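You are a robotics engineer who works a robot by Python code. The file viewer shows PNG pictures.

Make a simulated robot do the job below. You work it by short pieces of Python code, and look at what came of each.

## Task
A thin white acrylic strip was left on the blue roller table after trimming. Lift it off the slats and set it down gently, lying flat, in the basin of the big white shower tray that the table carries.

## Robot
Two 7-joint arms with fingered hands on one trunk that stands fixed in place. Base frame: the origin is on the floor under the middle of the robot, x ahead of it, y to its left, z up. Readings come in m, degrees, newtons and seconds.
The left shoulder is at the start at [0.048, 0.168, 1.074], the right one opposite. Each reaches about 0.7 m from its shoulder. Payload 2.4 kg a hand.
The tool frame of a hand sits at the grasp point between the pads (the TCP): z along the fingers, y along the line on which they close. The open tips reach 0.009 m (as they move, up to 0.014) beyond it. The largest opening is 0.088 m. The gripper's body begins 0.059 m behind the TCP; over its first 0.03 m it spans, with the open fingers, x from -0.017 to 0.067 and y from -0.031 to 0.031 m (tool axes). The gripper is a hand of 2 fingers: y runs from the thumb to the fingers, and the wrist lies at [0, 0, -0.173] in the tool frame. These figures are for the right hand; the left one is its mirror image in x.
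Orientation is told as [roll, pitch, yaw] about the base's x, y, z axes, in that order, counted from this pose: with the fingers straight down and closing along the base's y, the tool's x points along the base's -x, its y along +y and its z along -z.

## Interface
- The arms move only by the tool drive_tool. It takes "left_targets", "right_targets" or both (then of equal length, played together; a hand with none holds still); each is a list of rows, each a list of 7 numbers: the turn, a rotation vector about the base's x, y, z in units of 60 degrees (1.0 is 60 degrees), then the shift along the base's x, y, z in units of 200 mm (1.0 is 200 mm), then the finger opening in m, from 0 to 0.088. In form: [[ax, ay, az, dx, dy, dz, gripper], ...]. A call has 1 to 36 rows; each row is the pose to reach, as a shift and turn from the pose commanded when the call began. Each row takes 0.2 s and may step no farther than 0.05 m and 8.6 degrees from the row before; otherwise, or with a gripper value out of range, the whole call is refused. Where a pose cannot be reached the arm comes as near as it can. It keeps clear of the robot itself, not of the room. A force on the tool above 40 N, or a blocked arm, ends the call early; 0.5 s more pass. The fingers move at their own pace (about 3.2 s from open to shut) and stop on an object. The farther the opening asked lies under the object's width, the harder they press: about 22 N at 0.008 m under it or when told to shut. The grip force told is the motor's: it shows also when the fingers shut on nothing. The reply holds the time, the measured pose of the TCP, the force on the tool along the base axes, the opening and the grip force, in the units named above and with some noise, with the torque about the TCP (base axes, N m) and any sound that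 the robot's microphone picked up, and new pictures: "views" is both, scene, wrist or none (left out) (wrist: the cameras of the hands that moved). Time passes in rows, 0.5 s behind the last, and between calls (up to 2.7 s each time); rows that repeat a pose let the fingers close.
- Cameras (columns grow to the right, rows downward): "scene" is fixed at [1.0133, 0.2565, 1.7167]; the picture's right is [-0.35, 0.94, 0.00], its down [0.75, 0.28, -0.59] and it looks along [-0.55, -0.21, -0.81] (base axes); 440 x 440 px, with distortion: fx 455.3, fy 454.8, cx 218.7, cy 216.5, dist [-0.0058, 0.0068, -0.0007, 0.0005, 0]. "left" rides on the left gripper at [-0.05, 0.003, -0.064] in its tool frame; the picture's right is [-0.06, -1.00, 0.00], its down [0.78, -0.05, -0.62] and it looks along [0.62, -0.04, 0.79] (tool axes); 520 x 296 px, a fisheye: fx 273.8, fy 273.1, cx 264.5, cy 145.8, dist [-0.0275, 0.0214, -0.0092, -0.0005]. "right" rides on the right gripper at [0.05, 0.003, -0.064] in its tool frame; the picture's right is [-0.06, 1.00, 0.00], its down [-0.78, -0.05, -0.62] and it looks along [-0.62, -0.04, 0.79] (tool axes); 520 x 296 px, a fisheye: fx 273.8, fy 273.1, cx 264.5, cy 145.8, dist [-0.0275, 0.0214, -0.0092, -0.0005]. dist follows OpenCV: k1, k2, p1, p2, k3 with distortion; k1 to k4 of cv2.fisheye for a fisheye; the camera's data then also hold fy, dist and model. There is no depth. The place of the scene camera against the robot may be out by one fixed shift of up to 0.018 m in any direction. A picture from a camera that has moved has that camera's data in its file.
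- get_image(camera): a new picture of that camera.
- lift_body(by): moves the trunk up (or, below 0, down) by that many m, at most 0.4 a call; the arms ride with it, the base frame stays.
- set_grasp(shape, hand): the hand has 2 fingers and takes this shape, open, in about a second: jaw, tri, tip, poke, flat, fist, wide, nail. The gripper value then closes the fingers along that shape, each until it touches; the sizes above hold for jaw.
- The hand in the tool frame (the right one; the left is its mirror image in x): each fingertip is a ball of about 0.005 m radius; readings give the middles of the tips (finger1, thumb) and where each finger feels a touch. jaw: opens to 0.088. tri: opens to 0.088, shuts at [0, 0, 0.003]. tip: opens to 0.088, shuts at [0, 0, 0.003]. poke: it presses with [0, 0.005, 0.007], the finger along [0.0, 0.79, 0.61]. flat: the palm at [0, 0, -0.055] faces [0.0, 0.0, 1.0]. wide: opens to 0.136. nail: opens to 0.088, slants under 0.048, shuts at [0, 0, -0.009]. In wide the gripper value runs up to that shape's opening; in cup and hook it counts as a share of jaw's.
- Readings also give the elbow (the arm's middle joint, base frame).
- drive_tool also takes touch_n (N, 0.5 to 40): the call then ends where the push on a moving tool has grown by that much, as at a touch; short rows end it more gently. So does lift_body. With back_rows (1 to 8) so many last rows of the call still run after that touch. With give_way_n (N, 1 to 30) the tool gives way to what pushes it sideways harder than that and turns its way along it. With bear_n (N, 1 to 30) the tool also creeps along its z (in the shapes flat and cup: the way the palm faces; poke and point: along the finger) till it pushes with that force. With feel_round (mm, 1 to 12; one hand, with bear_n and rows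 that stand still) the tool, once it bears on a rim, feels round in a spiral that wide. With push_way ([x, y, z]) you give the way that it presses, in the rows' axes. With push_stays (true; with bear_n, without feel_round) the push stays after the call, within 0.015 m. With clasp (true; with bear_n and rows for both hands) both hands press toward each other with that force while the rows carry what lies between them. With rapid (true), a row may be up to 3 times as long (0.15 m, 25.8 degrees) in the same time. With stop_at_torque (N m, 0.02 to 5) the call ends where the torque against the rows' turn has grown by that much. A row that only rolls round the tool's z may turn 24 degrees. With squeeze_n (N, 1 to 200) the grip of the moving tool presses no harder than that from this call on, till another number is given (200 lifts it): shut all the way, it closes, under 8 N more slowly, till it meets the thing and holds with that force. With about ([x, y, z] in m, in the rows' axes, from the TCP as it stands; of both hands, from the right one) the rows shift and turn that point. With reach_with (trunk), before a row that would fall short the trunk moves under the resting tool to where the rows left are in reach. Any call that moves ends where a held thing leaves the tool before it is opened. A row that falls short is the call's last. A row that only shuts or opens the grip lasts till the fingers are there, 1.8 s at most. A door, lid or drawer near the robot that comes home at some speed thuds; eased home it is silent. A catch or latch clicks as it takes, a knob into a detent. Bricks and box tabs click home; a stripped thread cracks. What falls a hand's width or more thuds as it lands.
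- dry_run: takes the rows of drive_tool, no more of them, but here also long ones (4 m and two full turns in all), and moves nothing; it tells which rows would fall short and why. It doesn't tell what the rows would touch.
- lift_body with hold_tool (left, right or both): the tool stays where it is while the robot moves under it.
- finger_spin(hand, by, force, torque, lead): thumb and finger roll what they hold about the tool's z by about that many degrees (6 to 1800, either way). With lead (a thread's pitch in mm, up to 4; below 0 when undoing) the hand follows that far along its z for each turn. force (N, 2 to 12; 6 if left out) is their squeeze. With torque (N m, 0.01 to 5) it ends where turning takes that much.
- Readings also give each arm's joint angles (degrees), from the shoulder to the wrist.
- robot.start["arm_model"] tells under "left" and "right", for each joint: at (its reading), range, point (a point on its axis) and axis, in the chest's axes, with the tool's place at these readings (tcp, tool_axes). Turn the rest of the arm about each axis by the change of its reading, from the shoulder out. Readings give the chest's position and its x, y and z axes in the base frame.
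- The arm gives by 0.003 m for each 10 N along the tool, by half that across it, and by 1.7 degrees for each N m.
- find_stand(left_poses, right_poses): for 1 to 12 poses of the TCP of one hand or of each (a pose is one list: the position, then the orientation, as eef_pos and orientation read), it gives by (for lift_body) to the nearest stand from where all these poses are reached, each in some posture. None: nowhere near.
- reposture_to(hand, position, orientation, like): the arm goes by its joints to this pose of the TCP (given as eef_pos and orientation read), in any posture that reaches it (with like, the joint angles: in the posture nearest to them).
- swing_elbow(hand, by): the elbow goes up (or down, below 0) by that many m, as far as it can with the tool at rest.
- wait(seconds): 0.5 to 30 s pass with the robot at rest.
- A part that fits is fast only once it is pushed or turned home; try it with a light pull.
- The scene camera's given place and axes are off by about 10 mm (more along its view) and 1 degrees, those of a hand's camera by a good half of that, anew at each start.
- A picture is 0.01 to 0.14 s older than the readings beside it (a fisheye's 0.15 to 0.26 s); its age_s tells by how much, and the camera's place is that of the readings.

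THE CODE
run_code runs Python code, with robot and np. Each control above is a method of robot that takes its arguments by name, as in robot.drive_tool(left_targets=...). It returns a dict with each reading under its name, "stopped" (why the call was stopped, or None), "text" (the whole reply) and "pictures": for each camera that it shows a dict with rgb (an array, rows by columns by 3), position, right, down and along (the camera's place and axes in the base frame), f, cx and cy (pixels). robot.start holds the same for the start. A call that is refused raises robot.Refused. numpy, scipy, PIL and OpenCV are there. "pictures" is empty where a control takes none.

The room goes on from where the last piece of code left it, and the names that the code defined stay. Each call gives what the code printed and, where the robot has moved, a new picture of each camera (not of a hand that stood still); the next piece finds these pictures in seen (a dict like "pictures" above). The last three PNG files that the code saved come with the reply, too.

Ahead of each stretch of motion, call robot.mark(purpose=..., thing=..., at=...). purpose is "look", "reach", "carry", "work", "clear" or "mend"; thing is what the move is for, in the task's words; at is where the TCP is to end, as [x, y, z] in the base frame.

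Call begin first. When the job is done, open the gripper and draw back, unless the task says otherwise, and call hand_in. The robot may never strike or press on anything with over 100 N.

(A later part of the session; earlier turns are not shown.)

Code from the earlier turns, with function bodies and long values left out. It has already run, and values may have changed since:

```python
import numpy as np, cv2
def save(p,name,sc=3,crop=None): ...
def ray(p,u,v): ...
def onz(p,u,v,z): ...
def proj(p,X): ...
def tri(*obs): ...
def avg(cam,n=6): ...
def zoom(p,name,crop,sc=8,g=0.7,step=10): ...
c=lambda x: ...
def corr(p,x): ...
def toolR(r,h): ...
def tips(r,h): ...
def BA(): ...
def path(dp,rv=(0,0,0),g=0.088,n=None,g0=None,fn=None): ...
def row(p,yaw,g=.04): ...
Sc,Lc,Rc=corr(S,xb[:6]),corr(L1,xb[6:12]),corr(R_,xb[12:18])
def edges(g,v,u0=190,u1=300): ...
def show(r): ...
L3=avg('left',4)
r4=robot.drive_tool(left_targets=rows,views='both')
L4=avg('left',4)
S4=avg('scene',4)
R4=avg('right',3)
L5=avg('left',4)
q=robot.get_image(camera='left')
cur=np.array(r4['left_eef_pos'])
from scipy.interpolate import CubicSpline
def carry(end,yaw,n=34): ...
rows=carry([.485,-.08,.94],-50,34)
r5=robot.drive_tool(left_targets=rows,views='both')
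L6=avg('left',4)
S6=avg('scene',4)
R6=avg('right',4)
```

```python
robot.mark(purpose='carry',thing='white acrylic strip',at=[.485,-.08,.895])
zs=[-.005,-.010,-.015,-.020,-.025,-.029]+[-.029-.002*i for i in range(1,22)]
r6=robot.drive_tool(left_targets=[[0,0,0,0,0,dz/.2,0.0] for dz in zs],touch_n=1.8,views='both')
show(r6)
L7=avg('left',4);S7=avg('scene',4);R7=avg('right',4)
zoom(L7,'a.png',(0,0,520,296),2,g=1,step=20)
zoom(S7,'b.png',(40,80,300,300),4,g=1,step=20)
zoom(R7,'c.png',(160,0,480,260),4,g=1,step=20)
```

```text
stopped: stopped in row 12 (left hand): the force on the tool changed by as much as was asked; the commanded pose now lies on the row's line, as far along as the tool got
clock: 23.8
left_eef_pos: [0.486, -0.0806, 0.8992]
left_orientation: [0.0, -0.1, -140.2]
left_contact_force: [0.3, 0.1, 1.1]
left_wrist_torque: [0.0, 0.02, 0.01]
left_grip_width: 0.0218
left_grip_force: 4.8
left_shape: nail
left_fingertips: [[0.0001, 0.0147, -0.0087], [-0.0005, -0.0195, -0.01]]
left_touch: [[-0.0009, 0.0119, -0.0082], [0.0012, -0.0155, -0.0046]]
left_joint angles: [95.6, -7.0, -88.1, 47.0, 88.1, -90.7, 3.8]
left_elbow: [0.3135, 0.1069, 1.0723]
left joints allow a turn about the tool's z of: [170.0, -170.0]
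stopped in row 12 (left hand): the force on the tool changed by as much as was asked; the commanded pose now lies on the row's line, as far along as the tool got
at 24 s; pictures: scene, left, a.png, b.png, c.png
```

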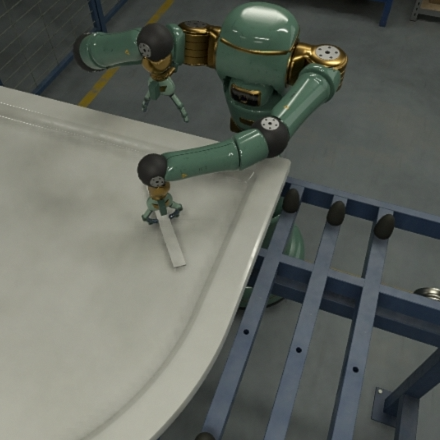

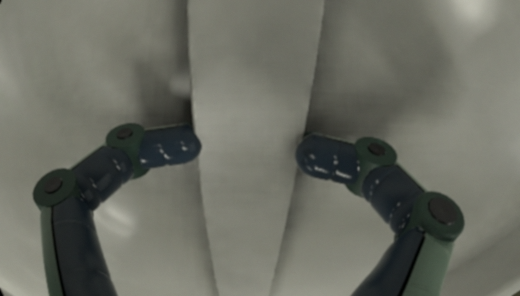

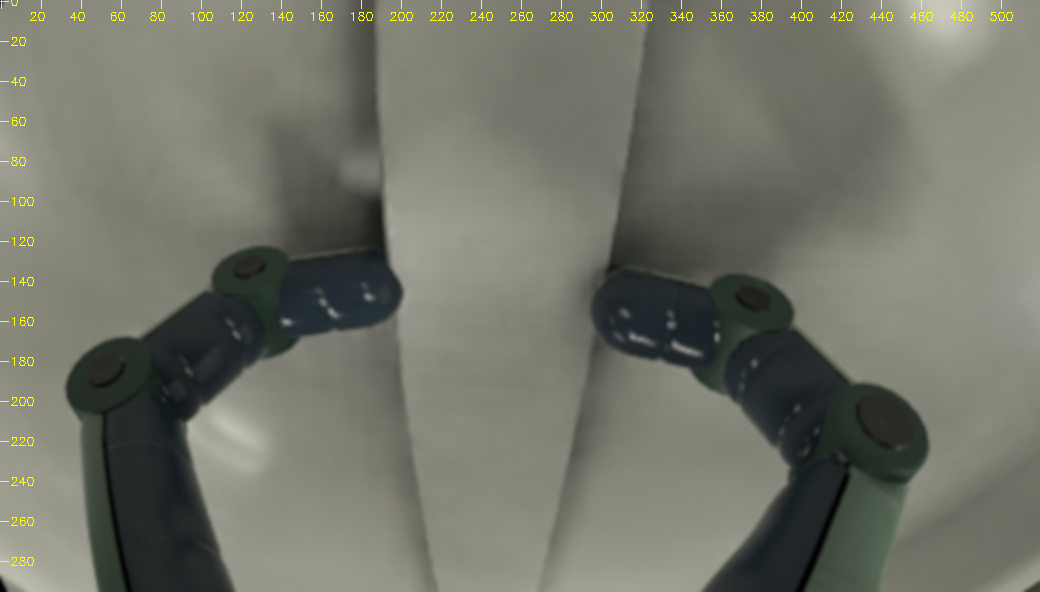

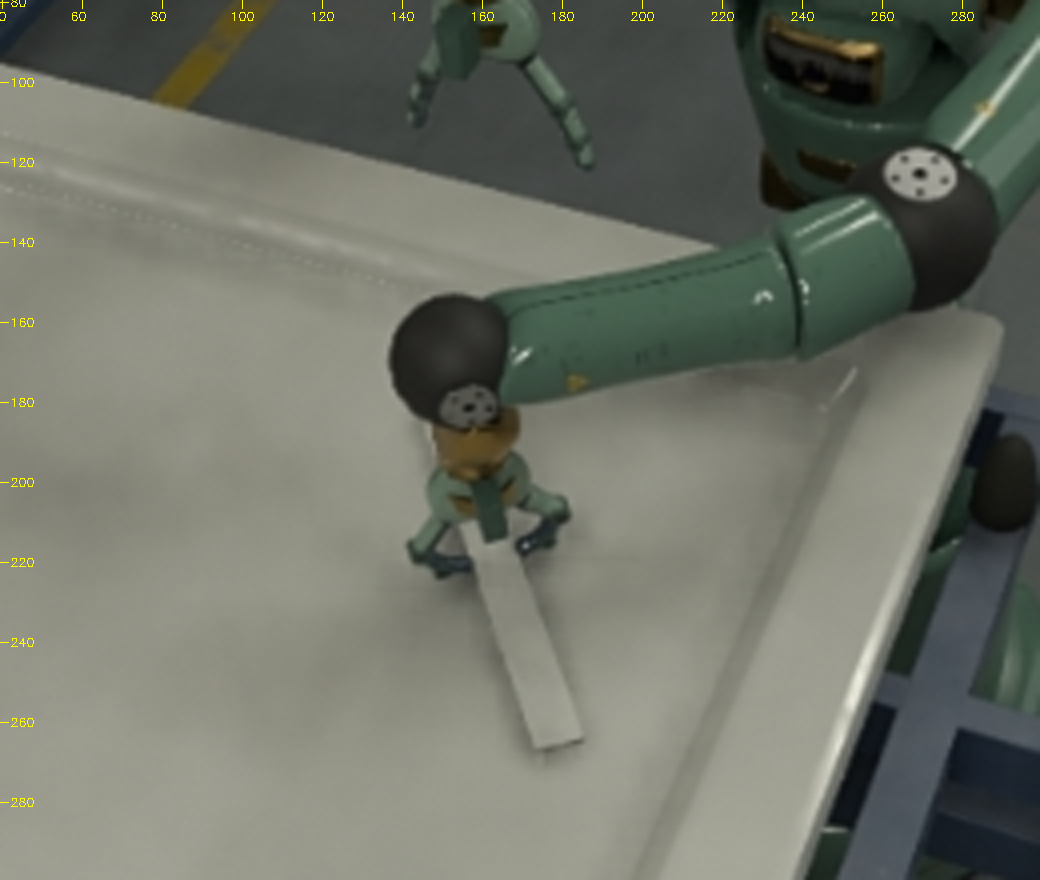

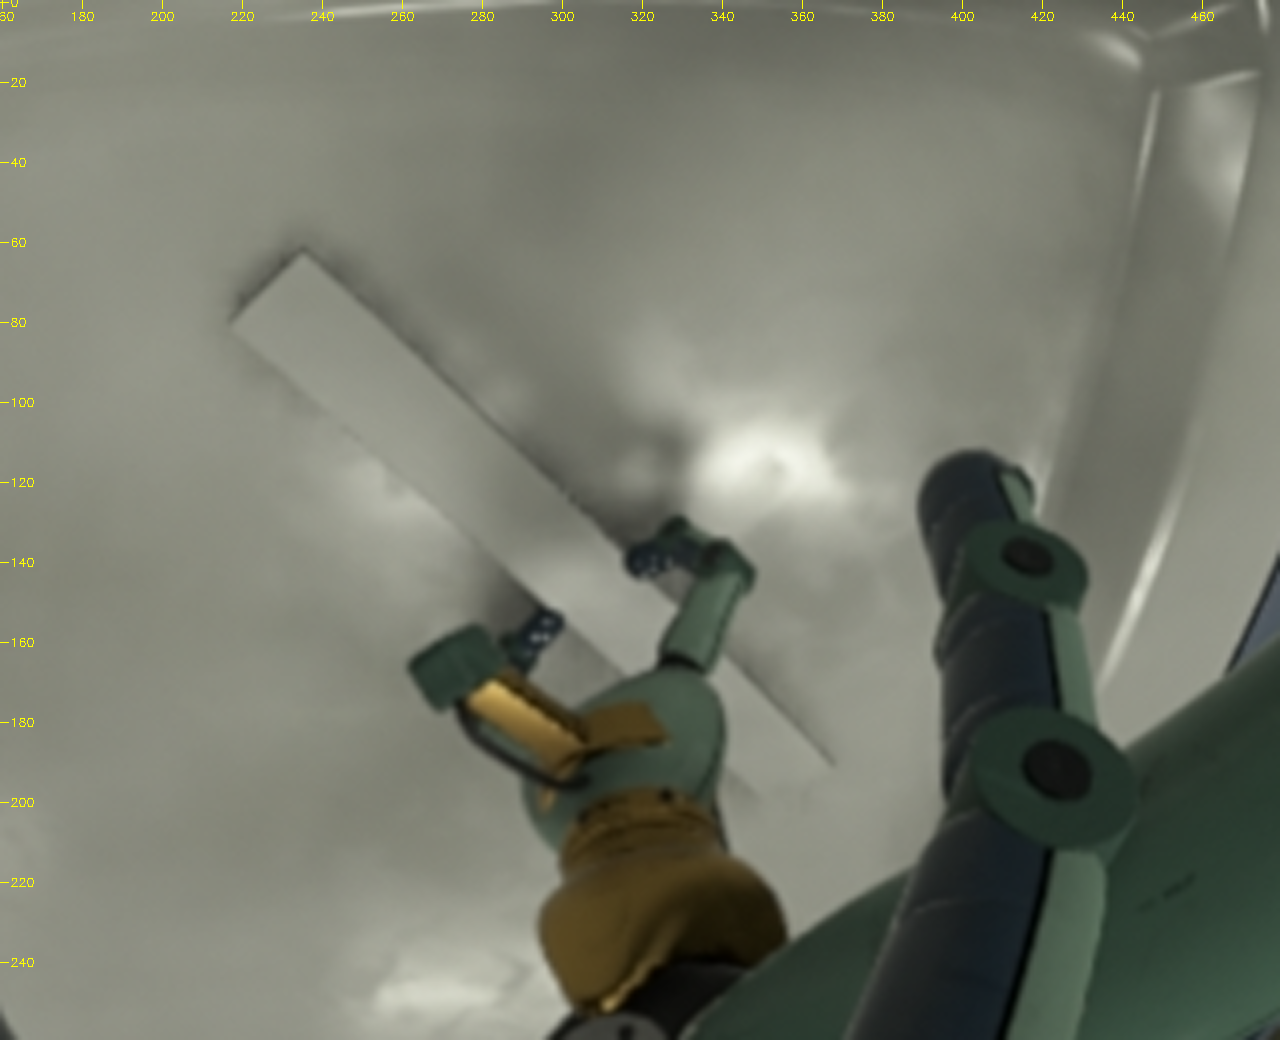

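```python
robot.mark(purpose='clear',thing='white acrylic strip',at=[.445,.06,1.05])
r7=robot.drive_tool(left_targets=[[0,0,0,0,0,0,.044]],views='wrist')
show(r7)
zoom(r7['pictures']['left'],'a.png',(0,0,520,296),2,g=1,step=20)
if r7['stopped'] is None and r7['left_grip_width']>.039:
    def f(u):
        w=np.clip((u-.2)/.8,0,1)**2
        return np.array([-.04*w,.14*w,.15*(1-(1-u)**1.5)])
    r8=robot.drive_tool(left_targets=path([0,0,0],g=.044,n=12,fn=f),views='both')
    show(r8)
    S8=avg('scene',5);R8=avg('right',5)
    zoom(S8,'b.png',(90,140,250,300),7,g=1,step=10)
    zoom(R8,'c.png',(160,0,480,260),4,g=1,step=20)
```

```text
stopped: None
clock: 25.2
left_eef_pos: [0.486, -0.0805, 0.8991]
left_orientation: [0.0, -0.1, -140.2]
left_contact_force: [0.1, -0.2, 0.0]
left_mean force: [0.08, -0.2, 0.33]
left_wrist_torque: [-0.03, -0.01, 0.02]
left_grip_width: 0.0435
left_grip_force: 0.0
left_shape: nail
left_fingertips: [[0.0001, 0.0273, -0.008], [-0.0004, -0.0267, -0.0089]]
left_joint angles: [95.6, -7.0, -88.1, 47.1, 88.1, -90.7, 3.8]
left_elbow: [0.3135, 0.1069, 1.0723]
left joints allow a turn about the tool's z of: [170.0, -170.0]
stopped: None
clock: 28.5
left_eef_pos: [0.445, 0.0592, 1.0499]
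left_orientation: [0.1, -0.1, -140.2]
left_contact_force: [-0.5, 0.6, -0.3]
left_wrist_torque: [-0.02, 0.01, 0.03]
left_grip_width: 0.0435
left_grip_force: 0.2
left_shape: nail
left_fingertips: [[0.0001, 0.0273, -0.008], [-0.0004, -0.0267, -0.0089]]
left_joint angles: [114.8, 23.7, -85.7, 79.7, 104.8, -104.0, 8.3]
left_elbow: [0.294, 0.2506, 1.1571]
left joints allow a turn about the tool's z of: [180.0, -170.0]
at 29 s; pictures: scene, left, a.png, b.png, c.png
```

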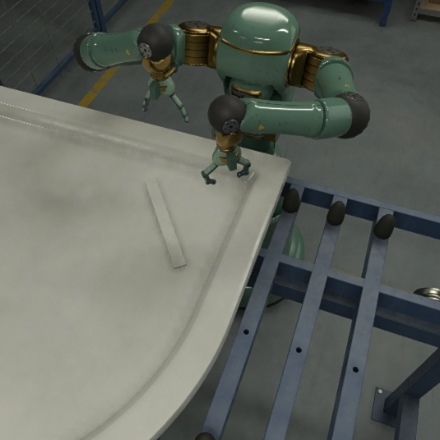

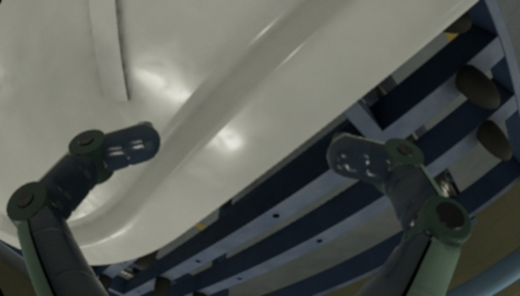

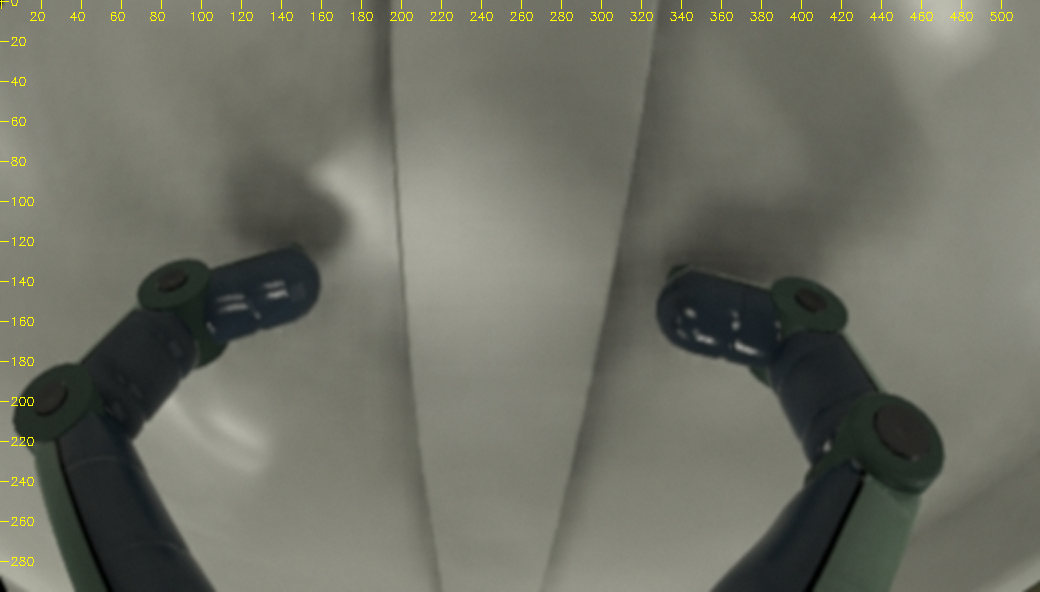

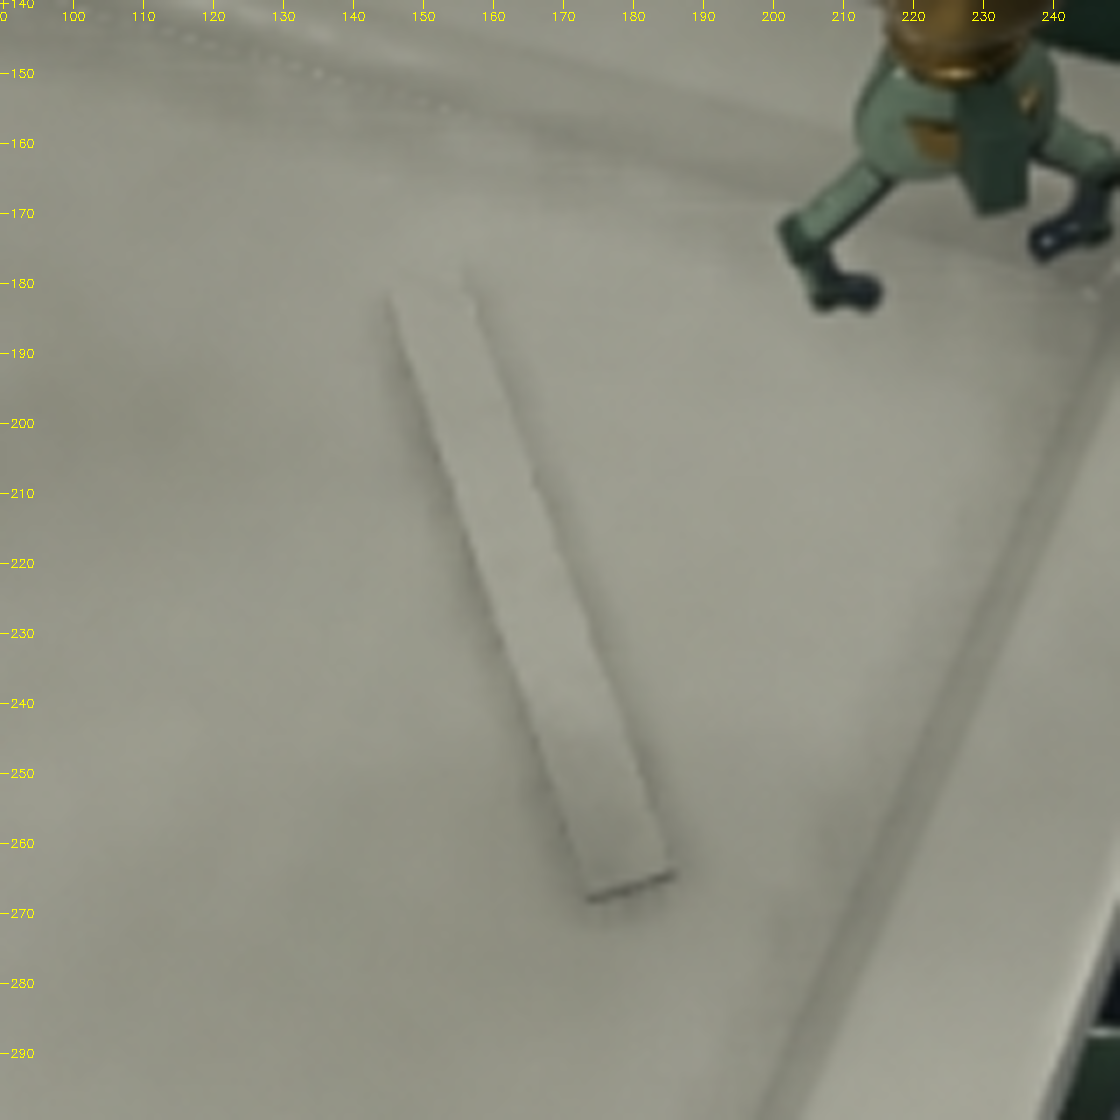

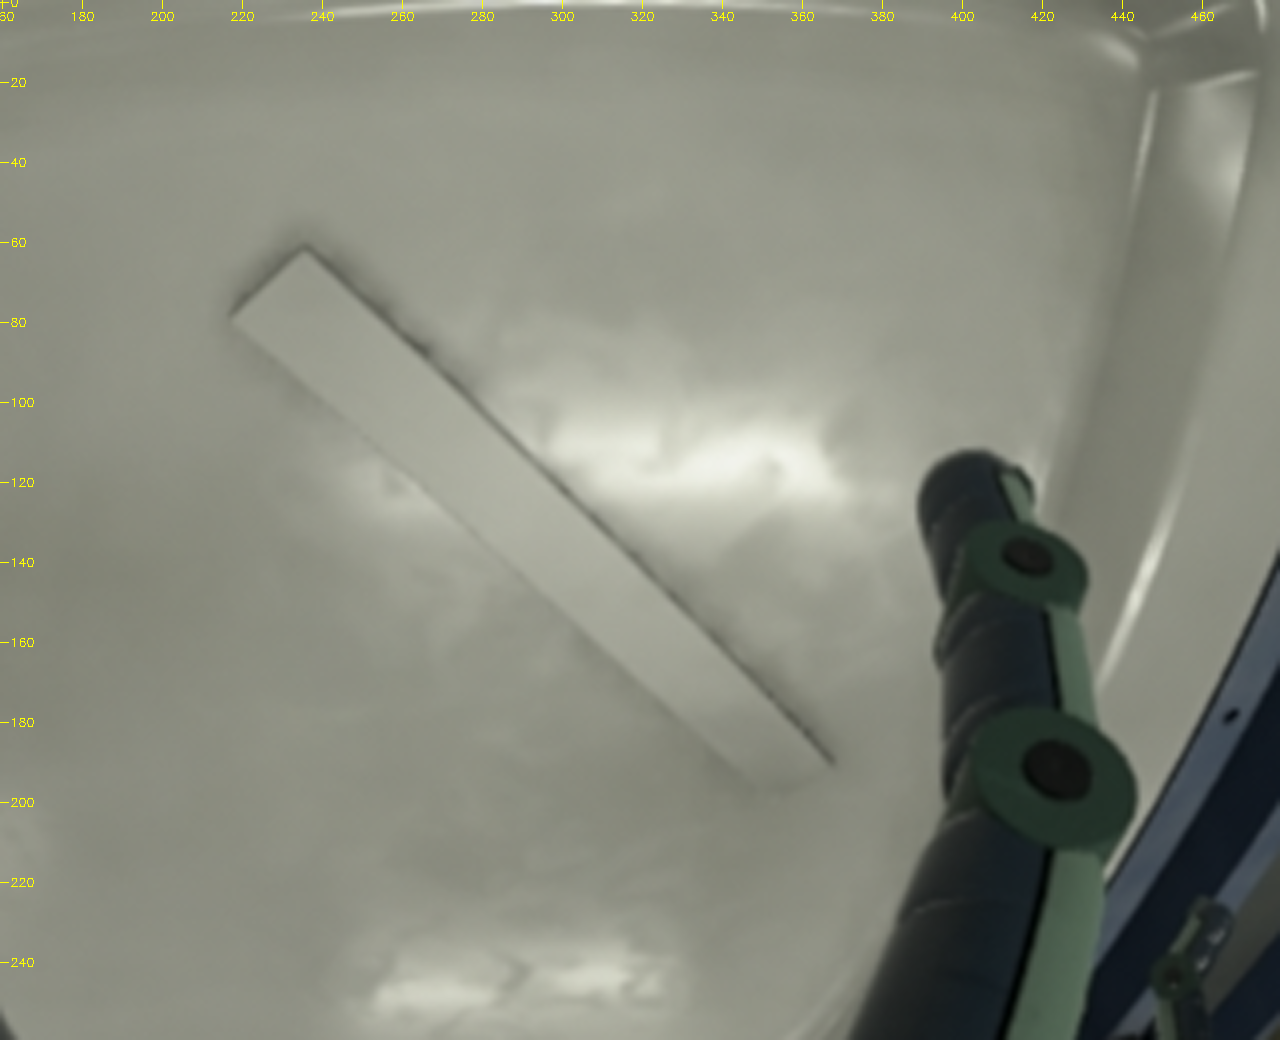

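Request:
hand_in()

```text
Handed in.
```

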